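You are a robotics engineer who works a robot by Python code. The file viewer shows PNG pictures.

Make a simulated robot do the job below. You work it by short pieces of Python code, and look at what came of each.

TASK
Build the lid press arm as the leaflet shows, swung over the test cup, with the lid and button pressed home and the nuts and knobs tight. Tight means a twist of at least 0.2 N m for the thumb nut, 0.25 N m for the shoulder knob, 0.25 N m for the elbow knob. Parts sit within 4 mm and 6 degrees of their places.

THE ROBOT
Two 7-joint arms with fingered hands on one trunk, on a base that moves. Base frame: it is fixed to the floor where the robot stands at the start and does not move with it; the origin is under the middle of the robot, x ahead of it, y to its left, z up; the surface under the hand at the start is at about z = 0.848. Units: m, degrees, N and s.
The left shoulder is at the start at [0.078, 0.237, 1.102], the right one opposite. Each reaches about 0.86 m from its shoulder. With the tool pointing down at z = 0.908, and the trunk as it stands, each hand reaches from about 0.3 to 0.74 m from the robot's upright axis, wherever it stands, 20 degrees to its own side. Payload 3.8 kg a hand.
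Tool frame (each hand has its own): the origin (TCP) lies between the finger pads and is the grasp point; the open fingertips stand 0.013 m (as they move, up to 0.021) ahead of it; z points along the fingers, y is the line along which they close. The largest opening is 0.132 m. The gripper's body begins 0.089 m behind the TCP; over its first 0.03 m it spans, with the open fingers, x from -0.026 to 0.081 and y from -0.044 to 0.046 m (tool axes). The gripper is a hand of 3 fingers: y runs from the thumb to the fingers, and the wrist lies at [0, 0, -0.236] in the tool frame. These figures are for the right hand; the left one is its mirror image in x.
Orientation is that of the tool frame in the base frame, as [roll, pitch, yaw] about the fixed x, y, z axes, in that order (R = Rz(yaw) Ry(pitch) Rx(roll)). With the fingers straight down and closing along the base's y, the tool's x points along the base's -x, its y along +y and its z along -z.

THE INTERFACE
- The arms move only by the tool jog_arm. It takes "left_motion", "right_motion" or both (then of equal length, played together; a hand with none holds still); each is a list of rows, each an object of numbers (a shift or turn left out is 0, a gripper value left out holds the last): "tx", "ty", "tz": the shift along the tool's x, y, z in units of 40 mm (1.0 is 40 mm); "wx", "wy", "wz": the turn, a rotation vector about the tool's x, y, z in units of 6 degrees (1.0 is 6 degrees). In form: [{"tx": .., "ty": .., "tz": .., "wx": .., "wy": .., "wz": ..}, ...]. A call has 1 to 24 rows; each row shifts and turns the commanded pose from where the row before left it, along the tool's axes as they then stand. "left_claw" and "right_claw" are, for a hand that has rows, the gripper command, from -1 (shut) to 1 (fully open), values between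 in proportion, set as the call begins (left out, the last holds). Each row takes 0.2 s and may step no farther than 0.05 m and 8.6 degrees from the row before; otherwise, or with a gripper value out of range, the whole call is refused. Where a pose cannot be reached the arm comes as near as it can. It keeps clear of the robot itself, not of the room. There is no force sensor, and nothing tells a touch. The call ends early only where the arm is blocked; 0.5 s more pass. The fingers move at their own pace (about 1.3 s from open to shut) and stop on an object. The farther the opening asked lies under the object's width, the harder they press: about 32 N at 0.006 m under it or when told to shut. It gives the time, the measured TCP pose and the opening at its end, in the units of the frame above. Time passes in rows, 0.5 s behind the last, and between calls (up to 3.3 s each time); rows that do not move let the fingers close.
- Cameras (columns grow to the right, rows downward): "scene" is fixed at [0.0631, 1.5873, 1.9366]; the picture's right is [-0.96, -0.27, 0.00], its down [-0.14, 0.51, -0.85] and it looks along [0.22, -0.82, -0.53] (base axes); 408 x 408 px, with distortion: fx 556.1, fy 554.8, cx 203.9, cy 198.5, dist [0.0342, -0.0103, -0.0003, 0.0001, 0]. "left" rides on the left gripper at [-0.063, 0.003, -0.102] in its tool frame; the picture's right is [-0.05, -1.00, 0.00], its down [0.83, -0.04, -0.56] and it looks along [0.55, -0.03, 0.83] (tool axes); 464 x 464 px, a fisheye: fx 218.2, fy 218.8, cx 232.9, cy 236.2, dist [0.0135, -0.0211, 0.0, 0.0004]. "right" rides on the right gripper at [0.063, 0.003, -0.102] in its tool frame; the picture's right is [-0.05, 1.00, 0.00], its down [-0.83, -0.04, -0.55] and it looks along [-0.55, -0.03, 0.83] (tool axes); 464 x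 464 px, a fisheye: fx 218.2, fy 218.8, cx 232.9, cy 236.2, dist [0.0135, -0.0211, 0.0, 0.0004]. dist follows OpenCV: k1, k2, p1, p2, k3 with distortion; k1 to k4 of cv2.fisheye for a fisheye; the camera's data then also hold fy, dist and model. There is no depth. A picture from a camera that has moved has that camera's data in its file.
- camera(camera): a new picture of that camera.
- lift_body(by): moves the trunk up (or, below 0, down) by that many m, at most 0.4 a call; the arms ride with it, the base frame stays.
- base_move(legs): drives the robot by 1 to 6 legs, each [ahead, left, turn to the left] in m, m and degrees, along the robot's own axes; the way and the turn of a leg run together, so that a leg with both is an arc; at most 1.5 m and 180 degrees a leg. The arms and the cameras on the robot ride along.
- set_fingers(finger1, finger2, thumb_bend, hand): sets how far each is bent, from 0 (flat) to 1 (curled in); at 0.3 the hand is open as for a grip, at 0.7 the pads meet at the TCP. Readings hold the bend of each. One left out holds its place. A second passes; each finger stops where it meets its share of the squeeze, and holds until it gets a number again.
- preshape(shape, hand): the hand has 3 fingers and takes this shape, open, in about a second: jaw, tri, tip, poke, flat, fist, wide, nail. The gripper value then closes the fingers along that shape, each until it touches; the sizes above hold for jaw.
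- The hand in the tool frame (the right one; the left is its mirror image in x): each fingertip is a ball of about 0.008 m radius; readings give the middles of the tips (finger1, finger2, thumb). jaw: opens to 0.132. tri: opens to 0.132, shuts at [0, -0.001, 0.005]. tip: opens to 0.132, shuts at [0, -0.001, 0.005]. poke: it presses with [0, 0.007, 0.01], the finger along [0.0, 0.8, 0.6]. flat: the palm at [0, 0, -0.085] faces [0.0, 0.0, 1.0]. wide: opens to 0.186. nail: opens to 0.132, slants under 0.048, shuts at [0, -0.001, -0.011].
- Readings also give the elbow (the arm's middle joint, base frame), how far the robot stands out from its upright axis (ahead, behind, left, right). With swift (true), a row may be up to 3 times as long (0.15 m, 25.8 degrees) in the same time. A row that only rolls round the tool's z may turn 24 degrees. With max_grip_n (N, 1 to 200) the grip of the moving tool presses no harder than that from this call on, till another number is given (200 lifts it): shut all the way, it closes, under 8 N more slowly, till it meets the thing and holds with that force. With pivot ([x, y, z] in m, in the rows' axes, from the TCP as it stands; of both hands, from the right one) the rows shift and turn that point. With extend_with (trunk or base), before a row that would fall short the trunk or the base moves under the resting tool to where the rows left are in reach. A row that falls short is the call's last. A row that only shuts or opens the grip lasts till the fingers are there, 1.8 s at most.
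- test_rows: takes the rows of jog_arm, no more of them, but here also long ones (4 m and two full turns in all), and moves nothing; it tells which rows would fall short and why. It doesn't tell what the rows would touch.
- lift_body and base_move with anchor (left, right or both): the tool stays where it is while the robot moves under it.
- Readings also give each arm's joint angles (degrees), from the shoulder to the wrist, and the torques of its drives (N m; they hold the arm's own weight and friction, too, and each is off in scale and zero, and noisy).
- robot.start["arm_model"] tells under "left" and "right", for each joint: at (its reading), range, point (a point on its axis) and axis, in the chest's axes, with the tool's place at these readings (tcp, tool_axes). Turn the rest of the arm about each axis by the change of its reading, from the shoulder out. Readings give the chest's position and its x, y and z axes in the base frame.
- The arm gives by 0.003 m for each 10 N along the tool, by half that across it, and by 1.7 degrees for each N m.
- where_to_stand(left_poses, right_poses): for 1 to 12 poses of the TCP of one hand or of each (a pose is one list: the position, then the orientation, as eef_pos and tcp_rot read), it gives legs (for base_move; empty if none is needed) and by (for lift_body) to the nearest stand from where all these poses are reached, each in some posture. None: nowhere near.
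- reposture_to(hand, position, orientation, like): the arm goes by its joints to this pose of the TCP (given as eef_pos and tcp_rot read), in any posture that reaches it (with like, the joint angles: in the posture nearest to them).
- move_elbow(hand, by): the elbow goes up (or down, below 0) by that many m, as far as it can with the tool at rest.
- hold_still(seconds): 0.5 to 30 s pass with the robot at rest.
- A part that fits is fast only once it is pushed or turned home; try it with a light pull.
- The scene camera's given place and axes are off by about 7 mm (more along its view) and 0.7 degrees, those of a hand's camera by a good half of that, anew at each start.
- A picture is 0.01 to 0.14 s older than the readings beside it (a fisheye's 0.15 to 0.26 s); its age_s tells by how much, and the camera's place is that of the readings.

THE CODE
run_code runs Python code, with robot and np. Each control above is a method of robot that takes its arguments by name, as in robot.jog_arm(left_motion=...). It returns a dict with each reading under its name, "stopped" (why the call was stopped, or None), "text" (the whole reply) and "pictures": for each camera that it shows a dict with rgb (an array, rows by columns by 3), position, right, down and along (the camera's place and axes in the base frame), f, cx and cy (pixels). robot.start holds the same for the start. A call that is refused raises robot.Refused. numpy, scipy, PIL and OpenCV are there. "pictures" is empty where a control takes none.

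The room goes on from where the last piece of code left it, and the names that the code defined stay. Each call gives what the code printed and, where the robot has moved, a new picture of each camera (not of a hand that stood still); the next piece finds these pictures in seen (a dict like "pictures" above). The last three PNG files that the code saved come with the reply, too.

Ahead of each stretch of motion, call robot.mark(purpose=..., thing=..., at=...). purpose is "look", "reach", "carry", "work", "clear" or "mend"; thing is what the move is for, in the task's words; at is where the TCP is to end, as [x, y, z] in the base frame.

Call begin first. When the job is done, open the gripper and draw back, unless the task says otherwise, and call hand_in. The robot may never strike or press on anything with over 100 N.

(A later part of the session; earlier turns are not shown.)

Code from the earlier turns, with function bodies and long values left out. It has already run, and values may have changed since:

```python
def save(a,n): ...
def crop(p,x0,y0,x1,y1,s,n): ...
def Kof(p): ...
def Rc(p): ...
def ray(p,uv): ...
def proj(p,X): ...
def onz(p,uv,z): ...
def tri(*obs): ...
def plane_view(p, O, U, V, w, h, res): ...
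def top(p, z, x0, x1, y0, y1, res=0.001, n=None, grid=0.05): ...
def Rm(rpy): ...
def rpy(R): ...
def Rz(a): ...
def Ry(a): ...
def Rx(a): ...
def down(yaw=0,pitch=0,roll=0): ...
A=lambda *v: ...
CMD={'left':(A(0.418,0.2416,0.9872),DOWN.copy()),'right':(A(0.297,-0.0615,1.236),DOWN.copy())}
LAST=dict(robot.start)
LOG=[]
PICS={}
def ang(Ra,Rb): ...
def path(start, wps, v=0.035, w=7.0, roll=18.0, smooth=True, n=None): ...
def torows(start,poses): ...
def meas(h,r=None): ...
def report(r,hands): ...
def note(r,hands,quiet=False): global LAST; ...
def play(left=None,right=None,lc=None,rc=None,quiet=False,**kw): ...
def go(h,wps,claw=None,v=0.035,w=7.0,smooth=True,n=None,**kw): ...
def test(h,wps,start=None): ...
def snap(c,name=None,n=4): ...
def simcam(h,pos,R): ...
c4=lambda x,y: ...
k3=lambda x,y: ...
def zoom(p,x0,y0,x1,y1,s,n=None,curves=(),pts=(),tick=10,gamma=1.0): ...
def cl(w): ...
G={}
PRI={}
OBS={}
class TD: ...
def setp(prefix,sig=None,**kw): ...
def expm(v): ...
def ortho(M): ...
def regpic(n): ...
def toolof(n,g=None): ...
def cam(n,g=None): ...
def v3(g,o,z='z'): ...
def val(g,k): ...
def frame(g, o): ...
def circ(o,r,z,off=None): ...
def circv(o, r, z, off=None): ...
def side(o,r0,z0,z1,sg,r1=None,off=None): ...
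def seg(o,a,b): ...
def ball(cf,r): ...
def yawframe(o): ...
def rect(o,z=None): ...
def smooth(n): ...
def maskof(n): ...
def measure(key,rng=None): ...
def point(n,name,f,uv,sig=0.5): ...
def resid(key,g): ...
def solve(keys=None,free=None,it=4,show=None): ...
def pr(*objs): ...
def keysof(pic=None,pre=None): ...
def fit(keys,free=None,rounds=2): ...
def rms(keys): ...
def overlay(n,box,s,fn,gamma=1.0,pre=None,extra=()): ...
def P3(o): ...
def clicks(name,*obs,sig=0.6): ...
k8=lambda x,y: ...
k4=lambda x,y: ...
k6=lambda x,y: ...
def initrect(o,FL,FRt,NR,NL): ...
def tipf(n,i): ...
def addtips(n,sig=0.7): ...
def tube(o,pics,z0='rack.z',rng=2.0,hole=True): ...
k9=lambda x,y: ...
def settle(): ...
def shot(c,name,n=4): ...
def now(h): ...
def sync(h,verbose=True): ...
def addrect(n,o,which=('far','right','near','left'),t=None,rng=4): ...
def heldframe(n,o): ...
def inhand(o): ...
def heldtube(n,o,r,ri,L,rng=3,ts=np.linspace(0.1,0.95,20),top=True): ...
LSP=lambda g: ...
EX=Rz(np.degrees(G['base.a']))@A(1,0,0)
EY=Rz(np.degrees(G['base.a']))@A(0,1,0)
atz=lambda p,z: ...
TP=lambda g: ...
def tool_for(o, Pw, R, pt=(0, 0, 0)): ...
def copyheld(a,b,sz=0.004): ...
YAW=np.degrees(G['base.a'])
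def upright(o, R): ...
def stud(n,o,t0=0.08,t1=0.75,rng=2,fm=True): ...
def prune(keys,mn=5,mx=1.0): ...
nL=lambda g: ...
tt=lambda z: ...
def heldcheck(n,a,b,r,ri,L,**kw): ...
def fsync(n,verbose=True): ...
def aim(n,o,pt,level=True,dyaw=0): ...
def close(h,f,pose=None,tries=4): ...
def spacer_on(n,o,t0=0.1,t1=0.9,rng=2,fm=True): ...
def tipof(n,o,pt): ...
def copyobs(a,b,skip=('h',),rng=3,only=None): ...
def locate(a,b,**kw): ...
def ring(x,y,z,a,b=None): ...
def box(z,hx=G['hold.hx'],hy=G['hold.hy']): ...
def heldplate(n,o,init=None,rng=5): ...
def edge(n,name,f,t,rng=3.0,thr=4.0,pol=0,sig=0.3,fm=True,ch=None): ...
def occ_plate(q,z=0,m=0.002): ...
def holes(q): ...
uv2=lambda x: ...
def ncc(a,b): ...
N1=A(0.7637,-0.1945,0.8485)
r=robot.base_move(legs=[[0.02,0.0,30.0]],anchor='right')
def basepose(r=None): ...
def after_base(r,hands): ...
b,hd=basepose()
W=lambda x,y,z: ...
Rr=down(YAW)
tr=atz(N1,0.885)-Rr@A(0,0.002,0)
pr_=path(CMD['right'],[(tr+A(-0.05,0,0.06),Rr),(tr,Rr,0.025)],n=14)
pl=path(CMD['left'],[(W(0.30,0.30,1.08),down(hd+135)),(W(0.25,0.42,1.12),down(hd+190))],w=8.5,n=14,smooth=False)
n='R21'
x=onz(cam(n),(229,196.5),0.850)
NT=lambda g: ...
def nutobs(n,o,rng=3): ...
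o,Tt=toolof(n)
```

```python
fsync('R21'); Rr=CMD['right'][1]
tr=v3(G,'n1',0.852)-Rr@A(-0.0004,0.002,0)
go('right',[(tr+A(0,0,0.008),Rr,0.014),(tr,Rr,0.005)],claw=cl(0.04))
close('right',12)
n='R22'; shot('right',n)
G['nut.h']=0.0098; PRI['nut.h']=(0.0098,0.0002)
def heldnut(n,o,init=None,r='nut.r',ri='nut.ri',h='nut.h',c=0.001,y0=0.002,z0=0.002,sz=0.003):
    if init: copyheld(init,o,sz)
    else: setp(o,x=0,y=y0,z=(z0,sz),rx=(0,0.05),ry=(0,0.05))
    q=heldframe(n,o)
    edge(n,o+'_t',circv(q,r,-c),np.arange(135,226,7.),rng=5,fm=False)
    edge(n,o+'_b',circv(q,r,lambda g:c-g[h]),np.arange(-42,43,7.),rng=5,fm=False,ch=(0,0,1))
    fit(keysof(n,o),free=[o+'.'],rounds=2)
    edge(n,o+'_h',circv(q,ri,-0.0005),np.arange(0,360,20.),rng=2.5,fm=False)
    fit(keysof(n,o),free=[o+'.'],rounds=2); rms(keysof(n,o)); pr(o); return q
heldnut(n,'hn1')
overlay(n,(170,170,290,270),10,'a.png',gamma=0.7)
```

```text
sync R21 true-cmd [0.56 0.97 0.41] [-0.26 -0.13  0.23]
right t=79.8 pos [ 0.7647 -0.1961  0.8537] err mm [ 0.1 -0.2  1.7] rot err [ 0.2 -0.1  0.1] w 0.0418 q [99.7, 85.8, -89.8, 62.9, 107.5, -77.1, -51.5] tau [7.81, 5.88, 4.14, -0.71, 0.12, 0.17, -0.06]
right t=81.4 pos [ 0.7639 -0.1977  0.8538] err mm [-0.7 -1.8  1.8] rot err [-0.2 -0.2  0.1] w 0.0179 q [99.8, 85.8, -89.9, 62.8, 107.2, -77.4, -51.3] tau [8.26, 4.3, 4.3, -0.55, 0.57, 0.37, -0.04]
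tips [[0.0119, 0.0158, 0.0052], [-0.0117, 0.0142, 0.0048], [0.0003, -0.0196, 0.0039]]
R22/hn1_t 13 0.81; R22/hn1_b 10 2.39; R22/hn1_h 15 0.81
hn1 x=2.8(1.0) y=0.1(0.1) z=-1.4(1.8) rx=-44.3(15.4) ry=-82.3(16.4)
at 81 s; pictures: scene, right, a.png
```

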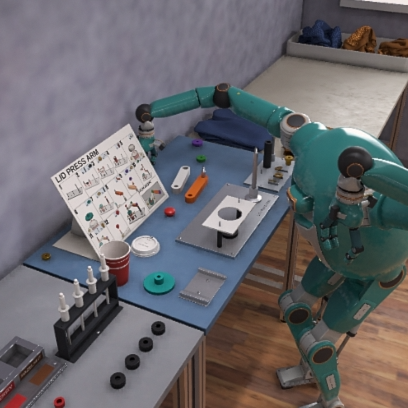

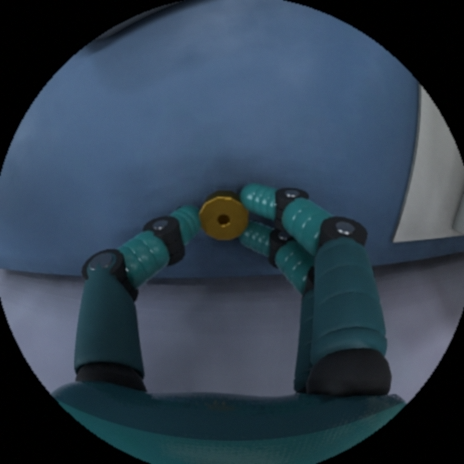

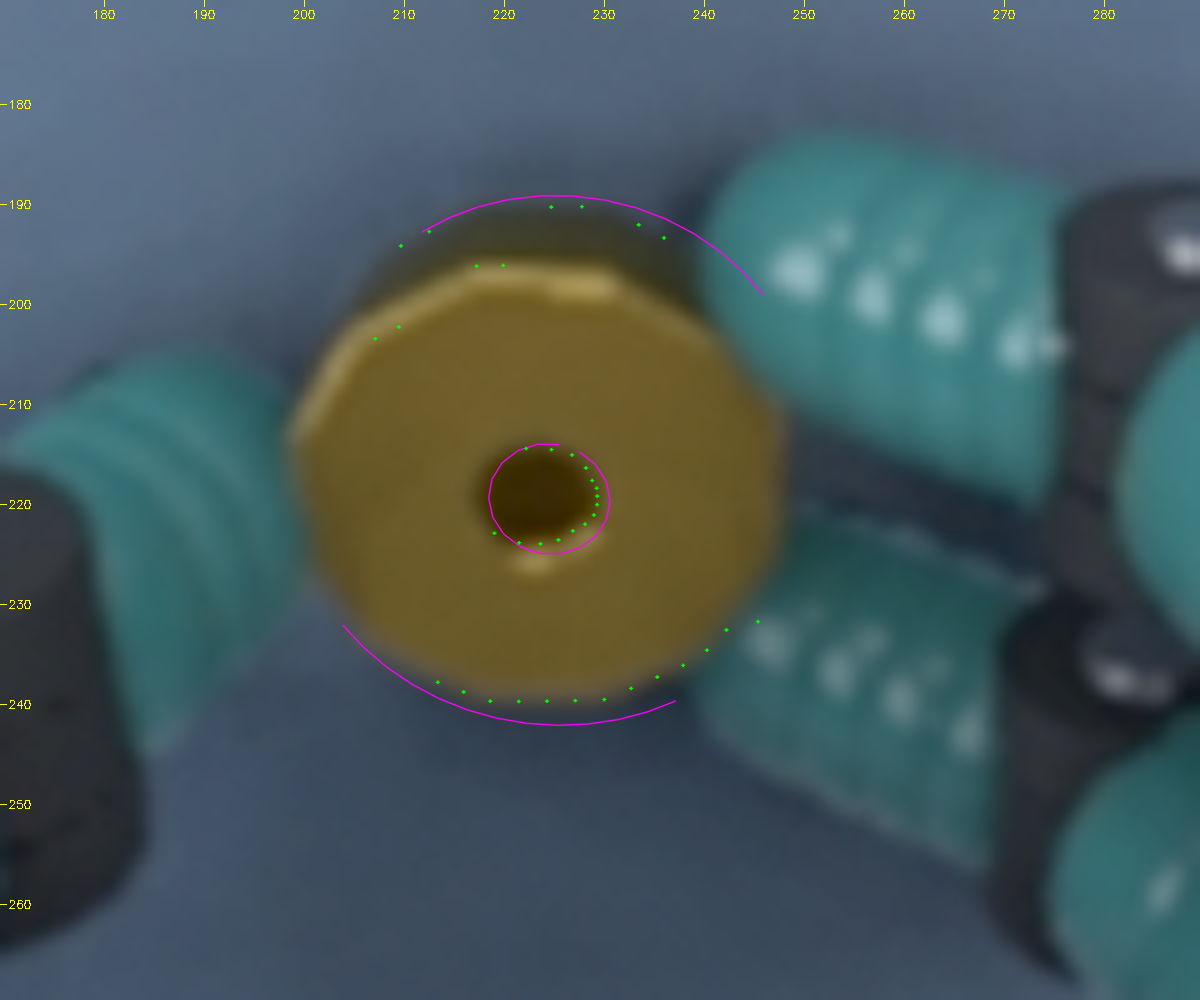

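```python
for k in keysof('R22'): del OBS[k]
q0,Rb=CMD['right']; tr=W(0.33,-0.27,1.14); print(tr)
robot.mark(purpose='carry',thing='thumb nut',at=tr.tolist())
go('right',[(q0+A(0,0,0.02),Rb,0.008),(q0+A(-0.02,0,0.08),Rb,0.025),(A(0.60,-0.17,1.06),down(-5)),(tr,down(hd-20))],v=0.04)
n='R23'; shot('right',n); print(LAST['right_fingertips'])
BR_=(1,0.3,-1.3)
def heldnut(n,o,init=None,r='nut.r',ri='nut.ri',h='nut.h',c=0.001,y0=0.001,z0=0.004,sz=0.002,ch=BR_,arcs=np.arange(0,360,7.5)):
    if init: copyheld(init,o,sz)
    else: setp(o,x=0,y=y0,z=(z0,sz),rx=(0,0.05),ry=(0,0.05))
    q=heldframe(n,o)
    edge(n,o+'_t',circv(q,r,-c),arcs,rng=5,fm=False,ch=ch)
    fit(keysof(n,o),free=[o+'.'],rounds=2); OBS[(n,o+'_t')]['rng']=2
    edge(n,o+'_h',circv(q,ri,-0.0003),np.arange(0,360,20.),rng=2,fm=False,sig=0.5)
    fit(keysof(n,o),free=[o+'.'],rounds=2); rms(keysof(n,o)); pr(o); return q
heldnut(n,'hn1')
overlay(n,(170,170,290,270),10,'a.png',gamma=0.7)
```

```text
[ 0.441  -0.0654  1.14  ]
right t=85.3 pos [ 0.4413 -0.0676  1.1381] err mm [ 0.3 -2.2 -1.9] rot err [-0.3 -0.1 -0. ] w 0.0178 q [138.5, 95.6, -68.9, 120.4, 130.8, -111.5, -5.6] tau [6.4, -0.65, 4.55, -3.22, 0.14, -0.01, -0.06]
[[0.0119, 0.0158, 0.0052], [-0.0117, 0.0142, 0.0048], [-0.0001, -0.0192, 0.0042]]
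R23/hn1_t 37 0.61; R23/hn1_h 18 0.31
hn1 x=-1.2(0.4) y=-0.5(0.1) z=5.0(0.8) rx=13.1(19.9) ry=-13.5(16.1)
at 86 s; pictures: scene, right, a.png
```

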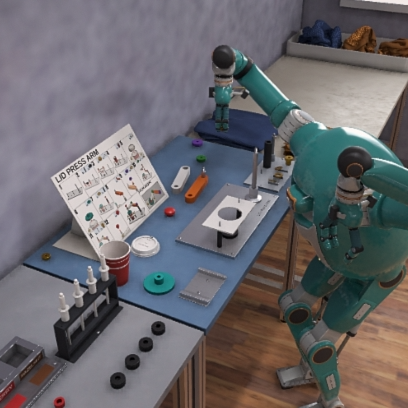

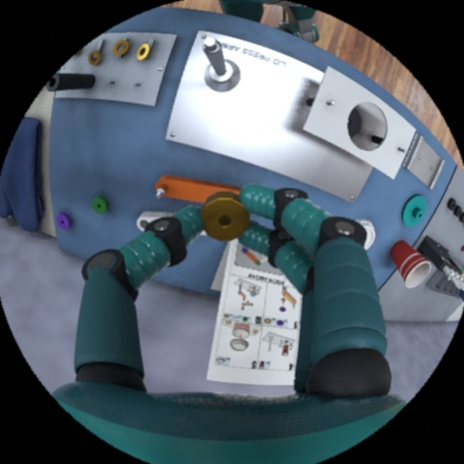

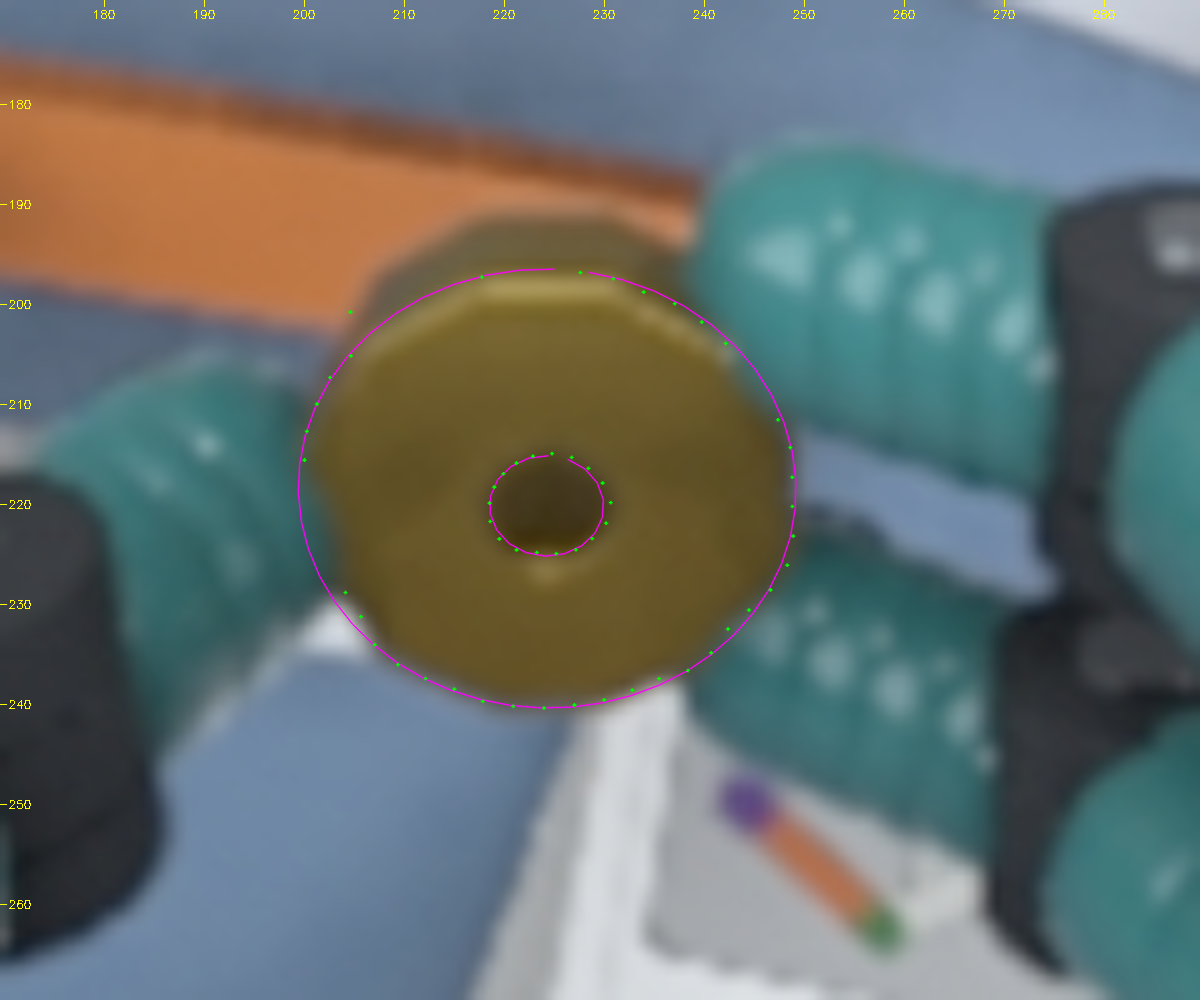

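```python
N2=A(0.8829,0.3978,0.8495)
b,hd=basepose(); tgt=0.02*EX+0.33*EY; d=Rz(-hd)@(tgt-b); print(d)
robot.mark(purpose='reach',thing='thumb nut',at=atz(N2,0.853).tolist())
r=robot.base_move(legs=[[float(d[0]),float(d[1]),0.0],[0.0,0.0,float(-51-hd)]]); after_base(r,['left','right']); print(r['stopped'],r['robot x, y, heading'],r['left_elbow'])
n='L24'; shot('left',n); zoom(PICS[n],0,0,464,400,3,'a.png',tick=20)
```

```text
[0.2131 0.2413 0.    ]
left t=92.0 pos [0.5648 0.3921 1.1206] err mm [0.4 7.  0.6] rot err [-0.3 -0.   0.5] w 0.0456 q [105.0, 133.9, -46.4, 122.3, -49.3, 111.6, 127.3] tau [0.96, 2.1, 3.81, -2.78, -0.06, -0.23, -0.06]
right t=92.0 pos [ 0.0736 -0.1076  1.1372] err mm [-1.5  0.2 -2.8] rot err [0.  0.2 0.2] w 0.0167 q [138.4, 95.7, -68.9, 120.4, 130.8, -111.4, -5.7] tau [7.01, -1.52, 4.48, -3.32, 0.06, -0.17, 0.0]
None [0.0802, 0.3185, -51.4] [0.4867, 0.6503, 1.2259]
at 92 s; pictures: scene, right, left, a.png
```

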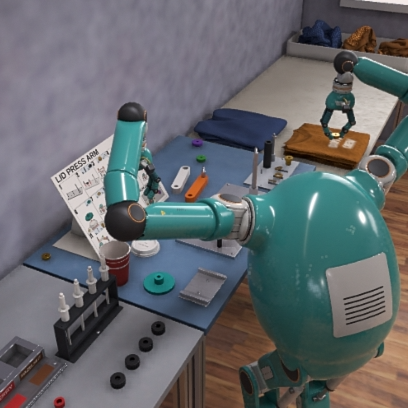

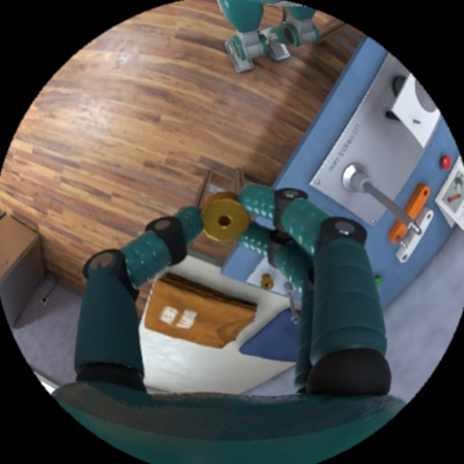

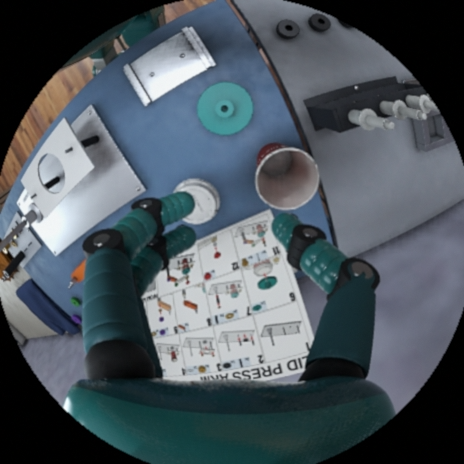

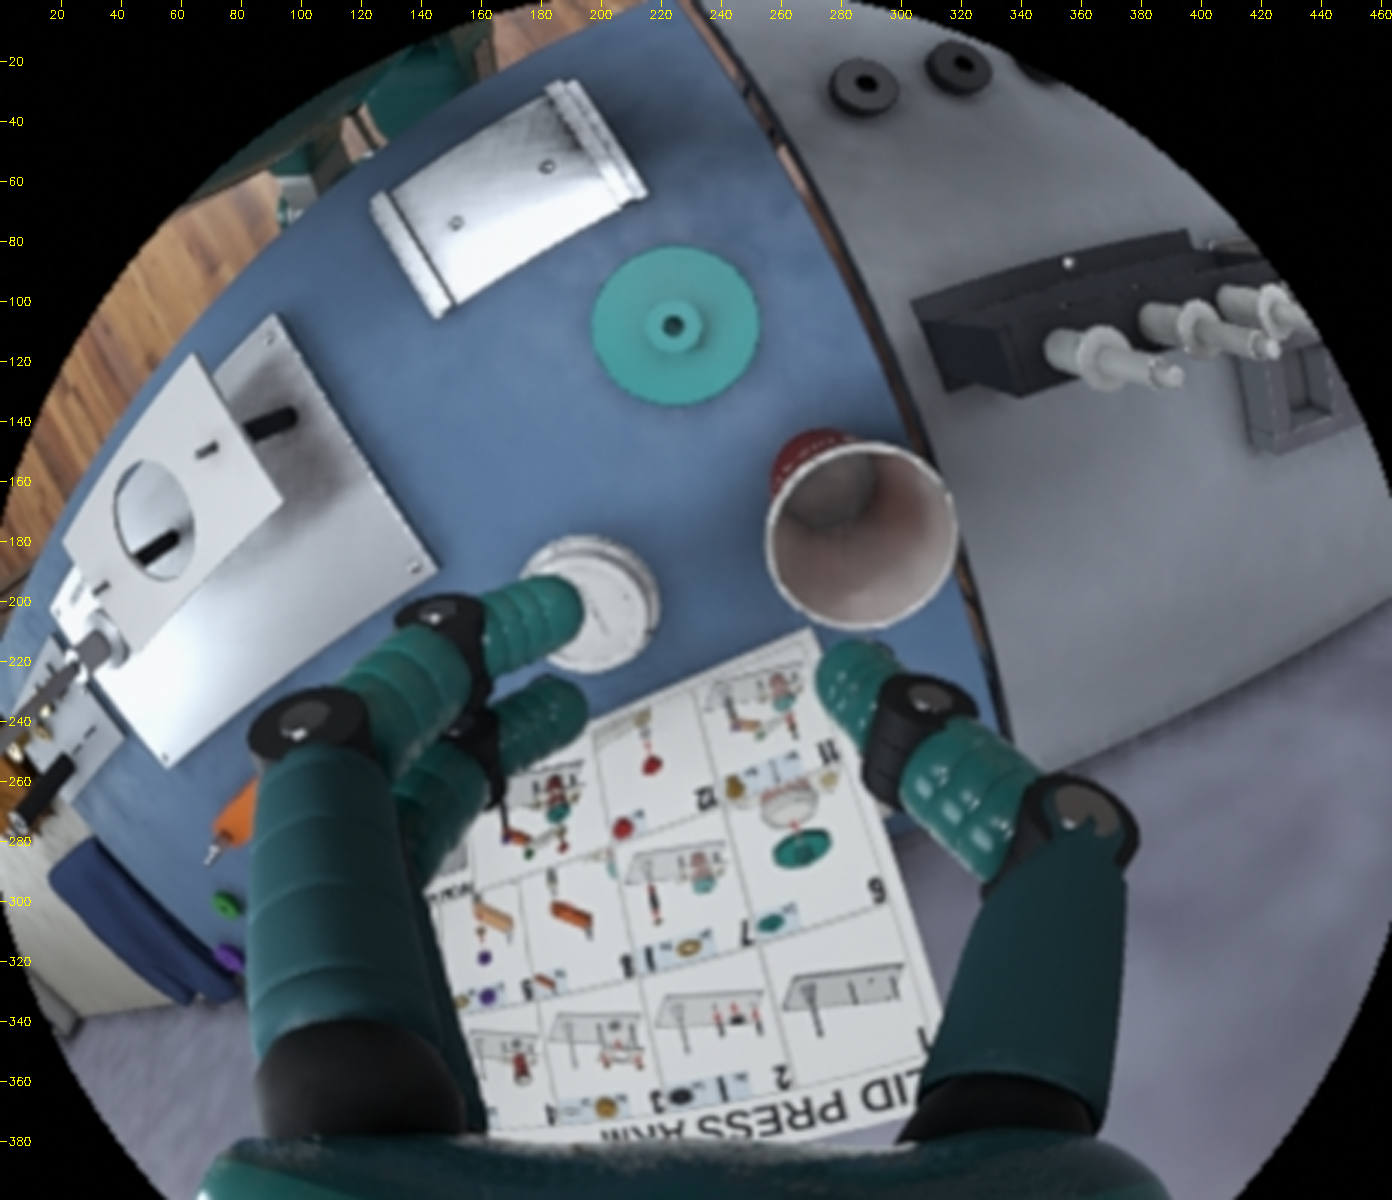

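```python
n='L24'; PICS[n]['occ']=[occ_plate('holS','holS.z')]
for a in 'xy': PRI['p'+n+'.t'+a]=(0,0.003)
PRI['p'+n+'.rz']=(0,0.005)
addrect(n,'base',('far','left'),rng=4); addrect(n,'holS',rng=4)
# platen
setp('plat',x=0.509,y=0.423,r=0.044,z=0.849,rh=0.0125,zh=0.871,ri=0.005)
for m in ('L0','L7','L24','L16'):
    edge(m,'plat_o',circv('plat','plat.r','plat.z'),np.arange(100,261,8.),rng=4,fm=False,ch=(1,0,0)); edge(m,'plat_b',circv('plat','plat.r','tab.z'),np.arange(-70,71,8.),rng=4,fm=False,ch=(1,0,0))
    edge(m,'plat_h',circ('plat','plat.ri','plat.zh'),np.arange(0,360,20.),rng=4,fm=False)
del OBS[('L16','plat_o')]
fit(keysof(n)+keysof(None,'plat'),free=['p'+n+'.','plat'],rounds=3); prune(keysof(n)); rms(keysof(n)+keysof(None,'plat')); pr('p'+n,'plat')
fsync(n)
X,e=tri((cam(n),k3(862,534)),(cam('S0'),k4(463,597))); print('cup rim centre',X,e)
setp('cup',x=X[0],y=X[1],z=X[2],r=0.045,rb=0.029,rt=0.043)
edge(n,'cup_r',circv('cup','cup.r','cup.z'),np.arange(0,360,8.),rng=4,fm=False,pol=0,ch=(1,0,0))
edge('S0','cup_r',circv('cup','cup.r','cup.z'),np.arange(100,261,8.),rng=3,fm=False)
for m in ('L1','L2b','L7','S0'):
    for sg in (1,-1): edge(m,'cup_s%d'%sg,side('cup','cup.rb','tab.z','cup.z',sg,'cup.rt'),np.linspace(0.05,0.9,20),rng=4,fm=m!='S0',ch=(1,0,-1))
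    edge(m,'cup_b',circv('cup','cup.rb','tab.z'),np.arange(-60,61,10.),rng=4,fm=False)
fit(keysof(None,'cup'),free=['cup'],rounds=4); prune(keysof(None,'cup')); fit(keysof(None,'cup'),free=['cup'],rounds=1); pr('cup'); rms(keysof(None,'cup'))
print('pip1 top',[uv2(x) if i==0 else x for i,x in enumerate(tri((cam(n),k3(1170,376)),(cam('S0'),k4(410,619))))])
print('leaflet BL',uv2(onz(cam(n),k3(810,628),0.843)))
print('post top',tri((cam('R23'),(212,41)),(cam('S1'),k8(850,300)),(cam('R2b'),(283.5,346))))
overlay(n,(150,60,340,230),6,'a.png'); overlay('L2b',(0,40,170,220),6,'b.png'); 
shot('right','R24'); heldnut('R24','hn1b','hn1'); zoom(PICS[n],225,205,290,275,14,'c.png')
```

```text
L24/base_far 40 0.11; L24/base_left 40 0.79; L24/holS_far 40 0.43; L24/holS_right 33 1.12; L24/holS_near 40 0.12; L24/holS_left 40 0.21; L24/plat_o 21 0.80; L24/plat_b 18 0.94; L24/plat_h 18 0.41; L0/plat_o 21 0.82; L0/plat_b 18 0.53; L0/plat_h 18 0.59; L7/plat_o 21 0.54; L7/plat_b 18 0.39; L7/plat_h 18 0.12; L24/plat_o 21 0.80; L24/plat_b 18 0.94; L24/plat_h 18 0.41; L16/plat_b 18 0.51; L16/plat_h 18 0.28
pL24 tx=1.5(0.3) ty=2.6(0.3) tz=1.2(0.3) rx=1.6(1.0) ry=4.2(1.1) rz=-0.5(0.5)
plat x=510.0(0.1) y=420.2(0.1) r=47.2(0.1) z=846.1(0.2) rh=12.5(0.0) zh=869.2(0.1) ri=5.5(0.1)
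sync L24 true-cmd [2.9  9.88 0.07] [0.04 0.17 0.51]
cup rim centre [0.6284 0.4349 0.9561] [0.0004 0.0004]
pruned ('L7', 'cup_s-1') 4
pruned ('S0', 'cup_s-1') 8
cup x=633.5(0.1) y=433.9(0.1) z=952.8(0.4) r=44.5(0.1) rb=31.1(0.1) rt=43.5(0.2)
L24/cup_r 45 0.98; S0/cup_r 19 0.90; L1/cup_s1 20 0.67; L1/cup_s-1 13 0.98; L1/cup_b 13 0.54; L2b/cup_s1 9 0.49; L2b/cup_s-1 19 0.63; L2b/cup_b 13 0.80; L7/cup_s1 19 0.99; L7/cup_b 13 0.93; S0/cup_s1 20 0.21; S0/cup_b 8 1.25
pip1 top [array([0.4848, 0.6665, 1.0344]), array([0.0006, 0.0006])]
leaflet BL [0.624  0.5049 0.843 ]
post top (array([ 0.3273, -0.0919,  1.0577]), array([0.001 , 0.0011, 0.0009]))
R24/hn1b_t 39 0.59; R24/hn1b_h 18 0.32
hn1b x=-2.0(0.4) y=-0.8(0.1) z=5.4(0.7) rx=26.2(19.0) ry=-13.5(19.4)
at 92 s; pictures: a.png, b.png, c.png
```

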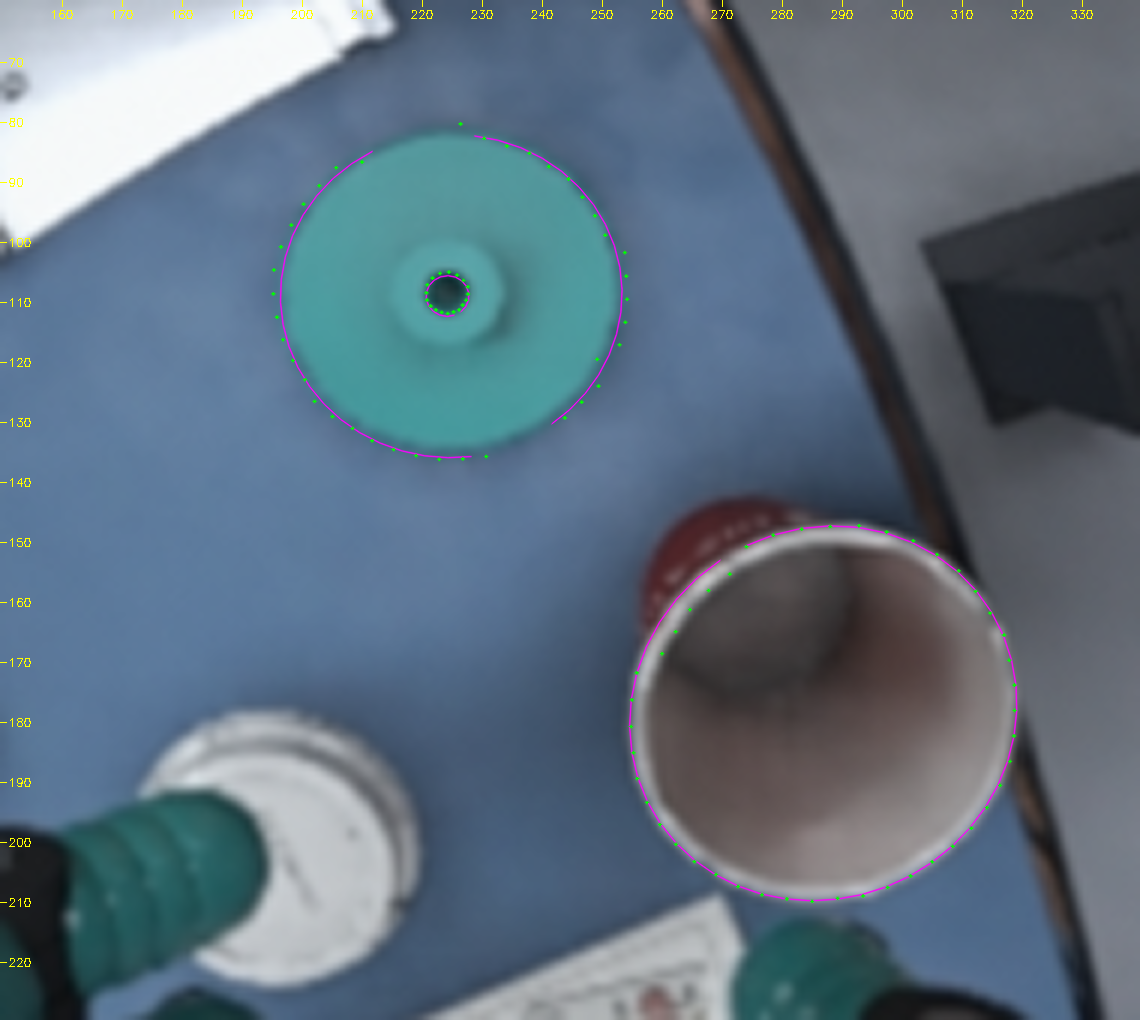

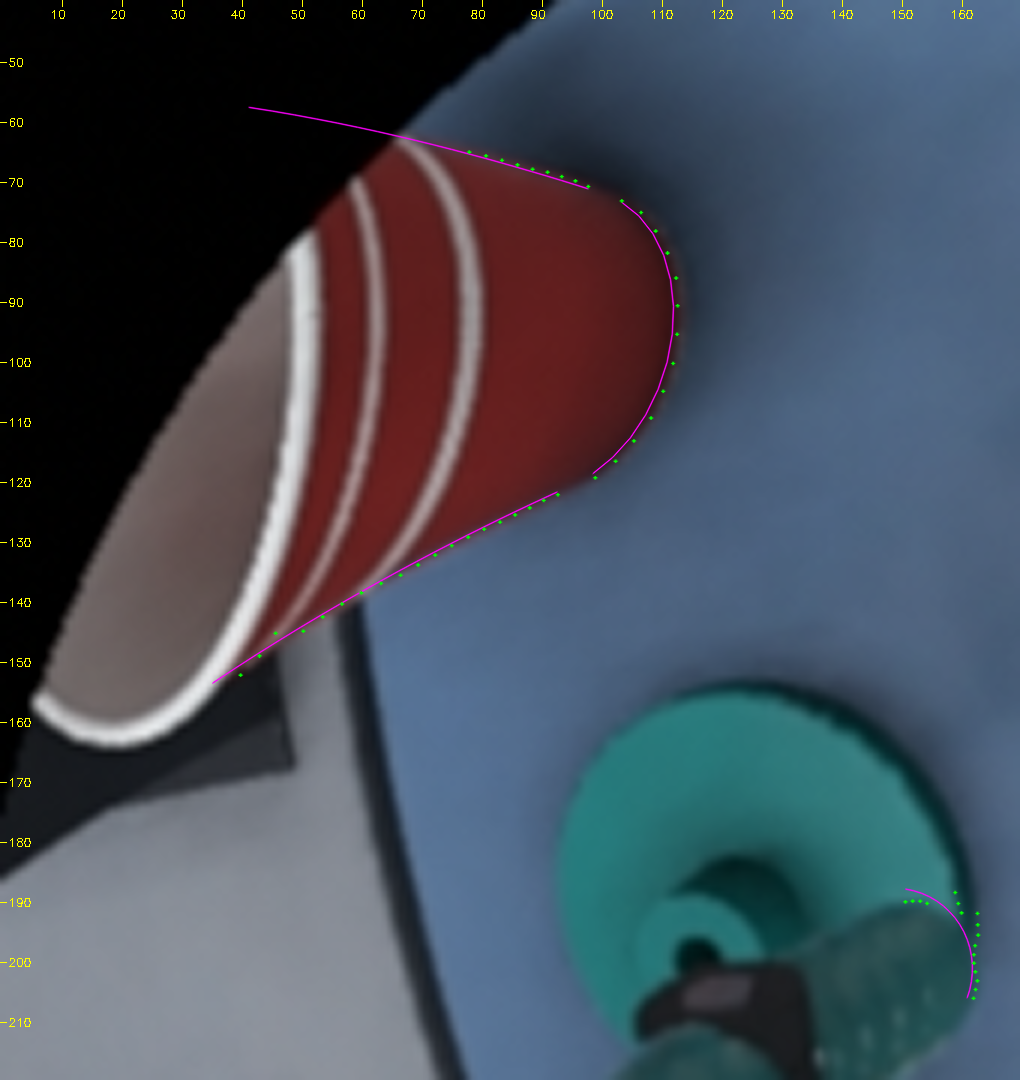

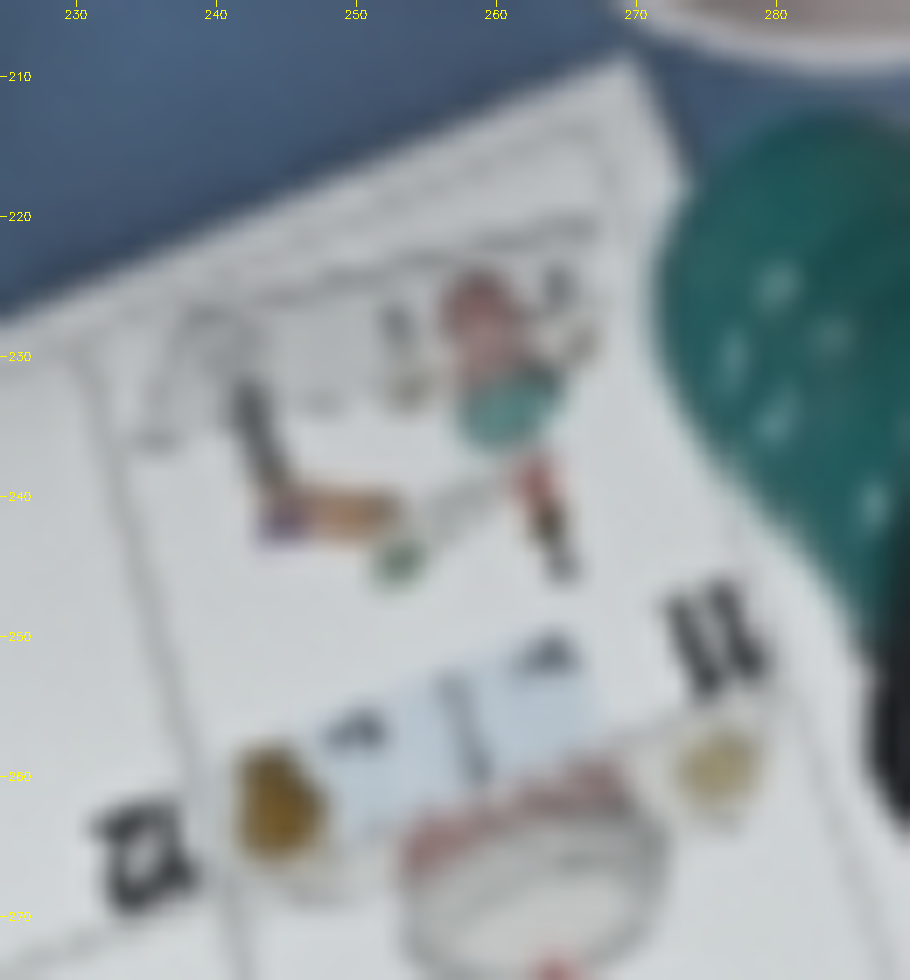

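```python
print(PICS['R23']['tips'],PICS['R24']['tips'])
print([(d['time_s'],d['right_width']) for d,c,p in LOG[-12:]])
save(np.hstack([zoom(PICS[m],185,175,265,255,10,gamma=0.7) for m in ('R23','R24')]),'a.png')
```

```text
[[0.0119, 0.0158, 0.0052], [-0.0117, 0.0142, 0.0048], [-0.0001, -0.0192, 0.0042]] [[0.0119, 0.0158, 0.0052], [-0.0117, 0.0142, 0.0048], [-0.0001, -0.0192, 0.0042]]
[(69.3, 0.0444), (69.8, 0.0444), (74.7, 0.0444), (78.0, 0.0444), (78.5, 0.0444), (79.8, 0.0418), (80.9, 0.0171), (81.4, 0.0179), (85.3, 0.0178), (85.8, 0.0178), (92.0, 0.0167), (92.5, 0.0167)]
at 92 s; pictures: a.png
```

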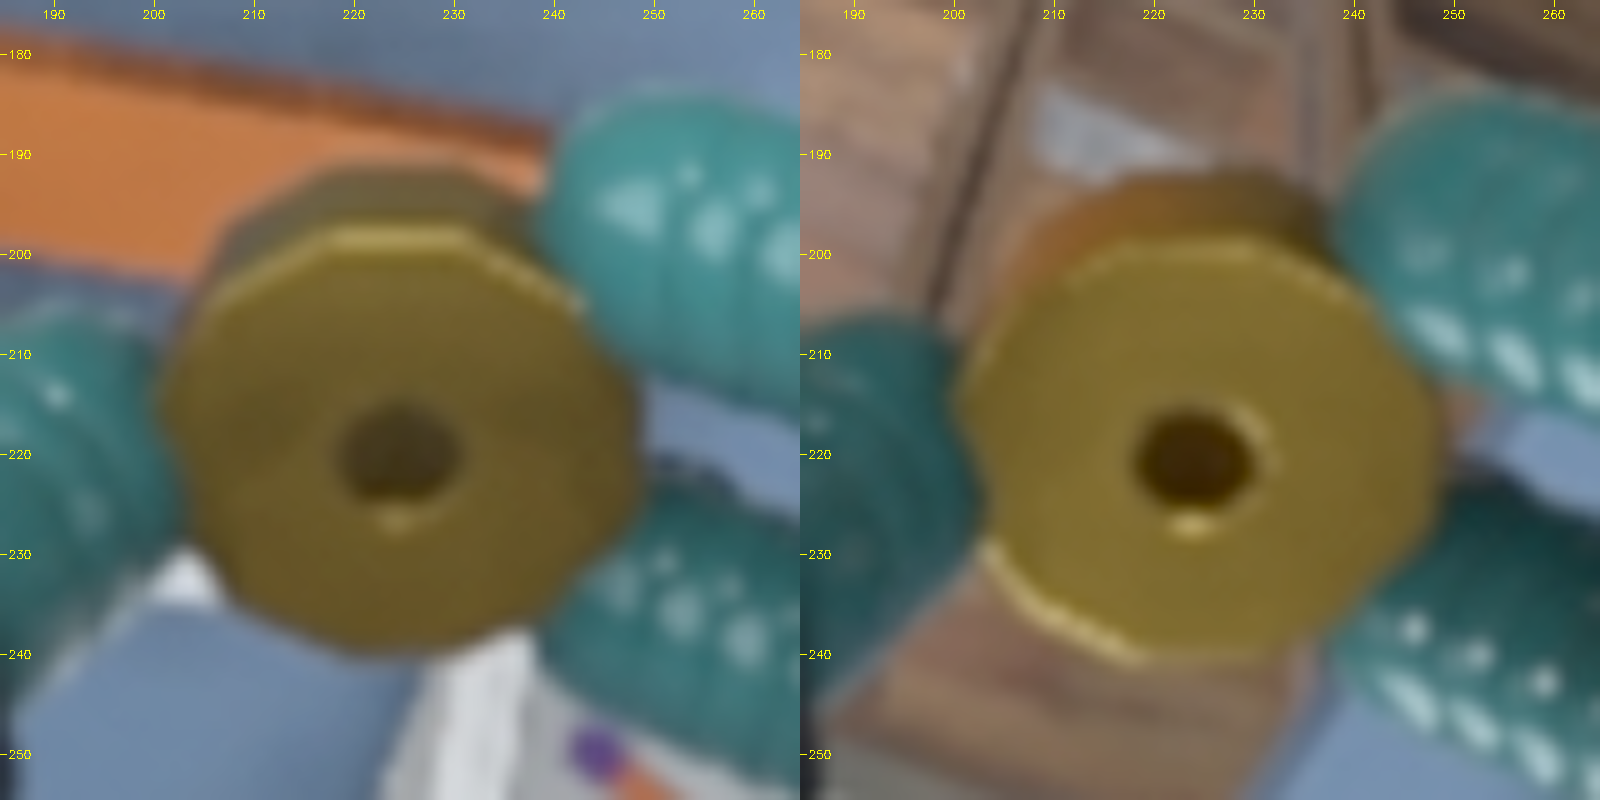

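```python
UV=lambda u,v,z:u*EX+v*EY+A(0,0,z)
Rl=down(140); tl=atz(N2,0.895)-Rl@A(0,0.001,0)+0.002*EY
wps=[(UV(0.60,0.595,1.09),Rl),(UV(0.755,0.60,0.99),Rl),(tl,Rl,0.025)]
rr=test('left',wps+[(atz(tl,0.852),Rl)])
if 'every row' in rr['text']:
    go('left',wps); print(uv2(np.array(LAST['left_elbow'])))
    n='L25'; shot('left',n); zoom(PICS[n],0,0,464,400,3,'a.png',tick=20)
```

```text
every row is in reach
left fingertips at the last pose, as now bent (base frame): [[0.853, 0.385, 0.847], [0.871, 0.369, 0.847], [0.901, 0.424, 0.848]]
left t=96.1 pos [0.8802 0.4001 0.8946] err mm [-3.7 -0.4 -0.4] rot err [-0.1 -0.2  0.8] w 0.0456 q [85.8, 101.8, -77.8, 60.3, -69.5, 81.2, 80.6] tau [7.66, 9.48, 4.54, -1.89, -0.04, -0.16, -0.04]
[0.4921 0.6343 1.165 ]
at 97 s; pictures: scene, left, a.png
```

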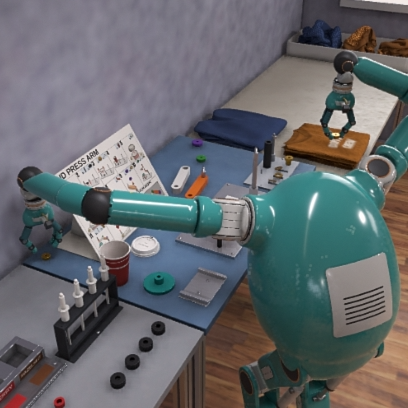

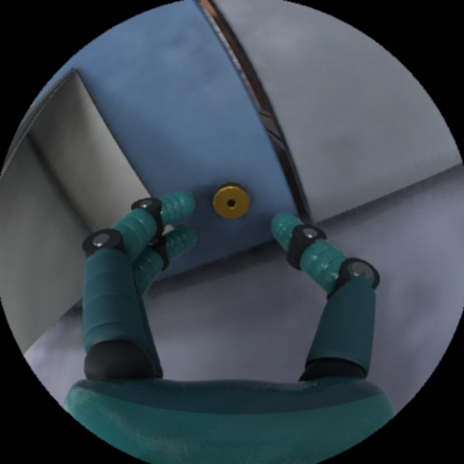

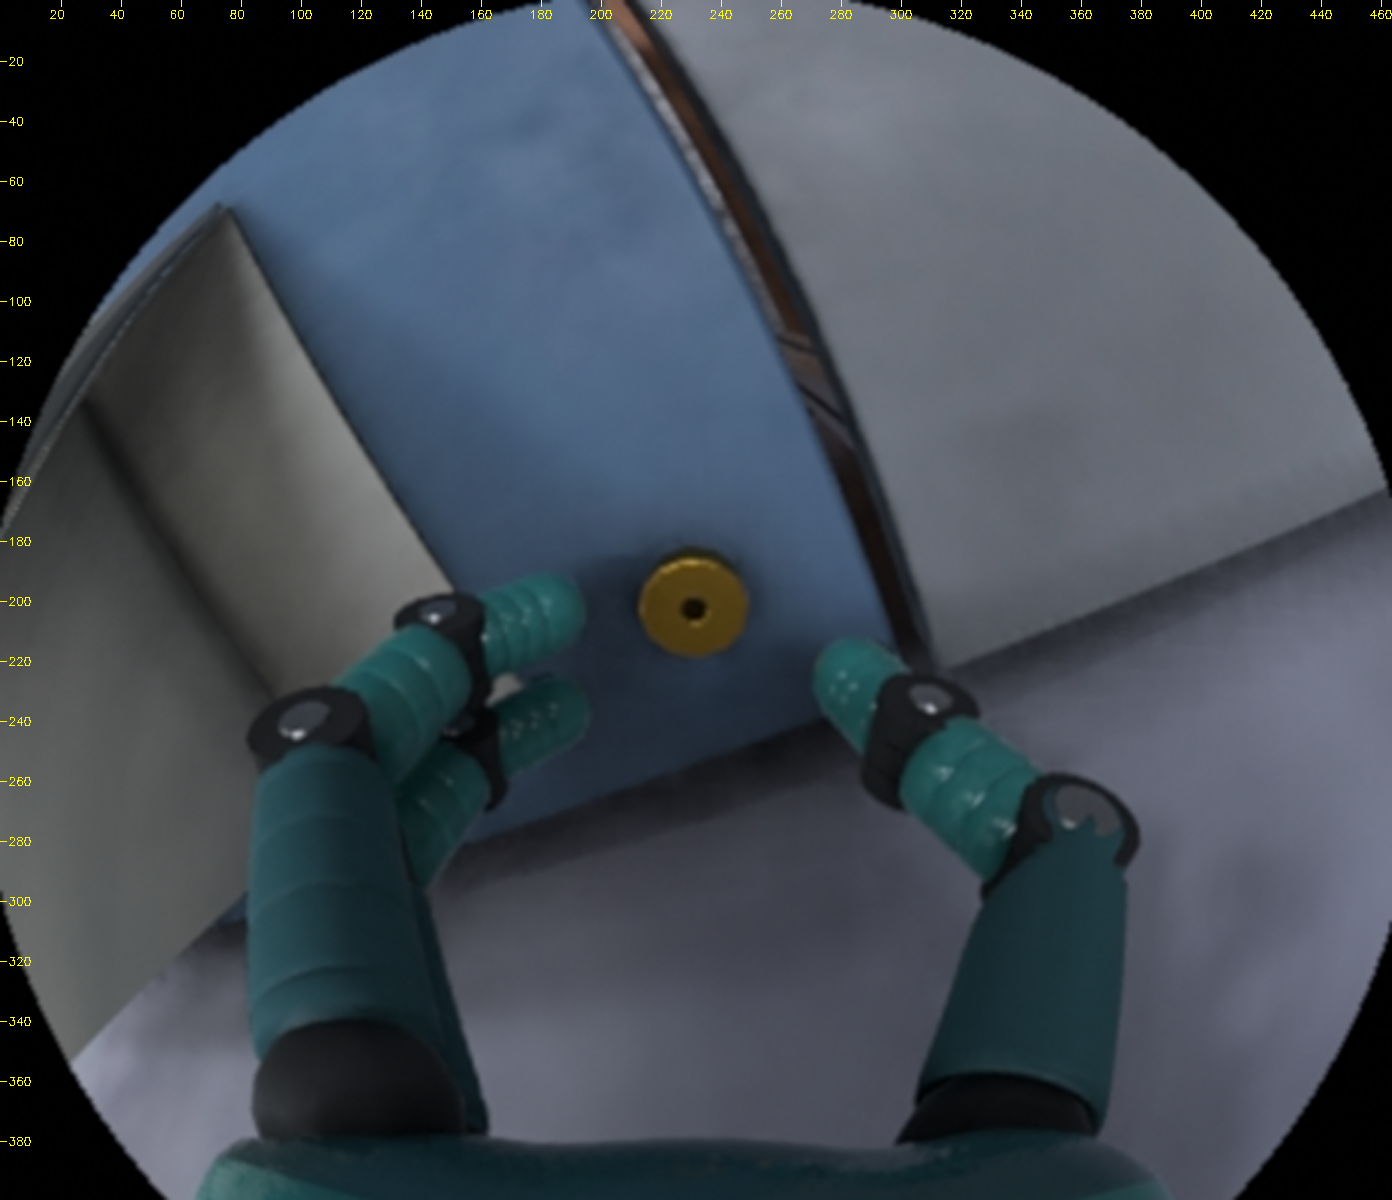

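```python
CMD['left']=(CMD['left'][0],Rz(0.6)@CMD['left'][1])
x=onz(cam(n),(231,202.5),NT(G)); setp('n2',x=x[0],y=x[1])
def nutobs(n,o,rng=3,r='nut.r',ri='nut.ri',h='nut.h',ch=BR_):
    edge(n,o+'_t',circv(o,r,lambda g:g['tab.z']+g[h]-0.001),np.arange(0,360,10.),rng=rng,fm=False,ch=ch)
    edge(n,o+'_h',circ(o,ri,lambda g:g['tab.z']+g[h]-0.0003),np.arange(0,360,30.),rng=2,fm=False,sig=0.5)
nutobs(n,'n2'); PRI['pL25.tx']=PRI['pL25.ty']=(0,1e-5)
fit(keysof(n),free=['n2','pL25.tz'],rounds=3); pr('n2','pL25'); rms(keysof(n))
o,Tt=toolof(n); print(o,CMD['left'][0],Tt.T@(v3(G,'n2',NT(G))-o))
print(uv2(v3(G,'n2',0)),[uv2(onz(cam(n),q,0.8415)) for q in ((76,69),(150,195))])
overlay(n,(200,170,265,235),10,'a.png')
```

```text
n2 x=886.8(0.2) y=395.8(0.2)
pL25 tx=0.0(0.0) ty=0.0(0.0) tz=-0.0(0.6) rx=0.0(0.0) ry=0.0(0.0) rz=0.0(0.0)
L25/n2_t 36 0.16; L25/n2_h 12 0.19
[0.8829 0.4012 0.8952] [0.8839 0.4005 0.895 ] [0.0062 0.0017 0.0459]
[0.7913 0.563  0.    ] [array([0.6268, 0.5044, 0.8415]), array([0.7587, 0.5048, 0.8415])]
at 97 s; pictures: a.png
```

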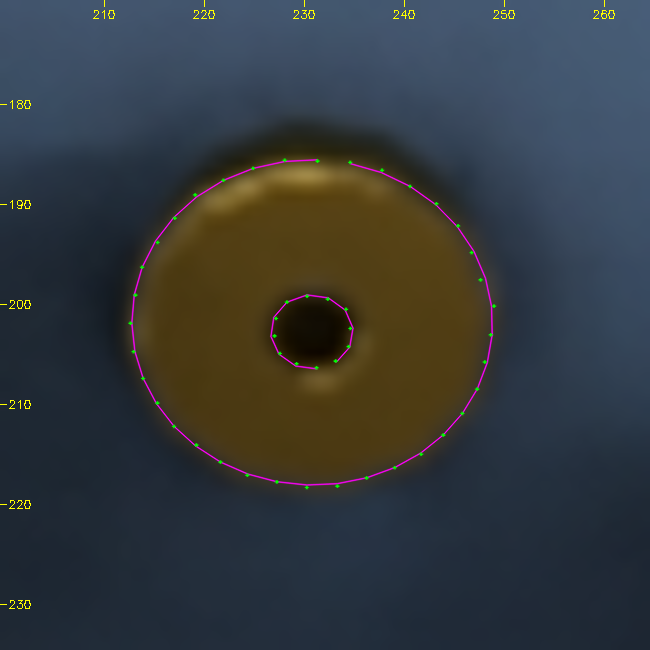

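```python
fsync('L25'); Rl=CMD['left'][1]
tl=v3(G,'n2',0.8525)-Rl@A(0,0.0015,0)
go('left',[(tl+A(0,0,0.01),Rl,0.014),(tl,Rl,0.005)],claw=cl(0.04))
close('left',12)
p0=CMD['left'][0]
robot.mark(purpose='carry',thing='thumb nut',at=UV(0.45,0.5,1.13).tolist())
go('left',[(p0+A(0,0,0.02),Rl,0.008),(UV(0.775,0.585,0.92),Rl,0.025)],quiet=True)
n='L26'; shot('left',n); print(LAST['left_fingertips'],LAST['left_width'])
heldnut(n,'hn2'); overlay(n,(170,180,290,270),10,'a.png',gamma=0.7)
```

```text
sync L25 true-cmd [-1.01  0.65  0.18] [-0.14 -0.25 -0.  ]
left t=98.2 pos [0.8849 0.3952 0.8549] err mm [-2.9 -1.8  2.4] rot err [-0.3 -0.2  0.2] w 0.0395 q [85.6, 98.6, -84.4, 58.4, -66.1, 75.2, 79.3] tau [6.49, 8.1, 3.02, -1.47, -0.04, -0.25, 0.04]
left t=100.5 pos [0.8854 0.3945 0.8546] err mm [-2.4 -2.5  2.1] rot err [-0.2 -0.4  0.1] w 0.0181 q [85.6, 98.7, -84.4, 58.4, -66.3, 75.1, 79.5] tau [7.51, 7.67, 3.85, -1.65, 0.09, -0.09, 0.0]
tips [[-0.0113, 0.0189, 0.0045], [0.0128, 0.0155, 0.0042], [-0.0004, -0.0171, 0.0044]]
[[-0.0113, 0.0189, 0.0045], [0.0135, 0.0152, 0.0048], [-0.0004, -0.0171, 0.0044]] 0.0173
L26/hn2_t 44 0.47; L26/hn2_h 18 0.22
hn2 x=0.7(0.4) y=2.4(0.1) z=6.0(0.7) rx=3.2(18.4) ry=33.6(18.1)
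at 103 s; pictures: scene, left, a.png
```

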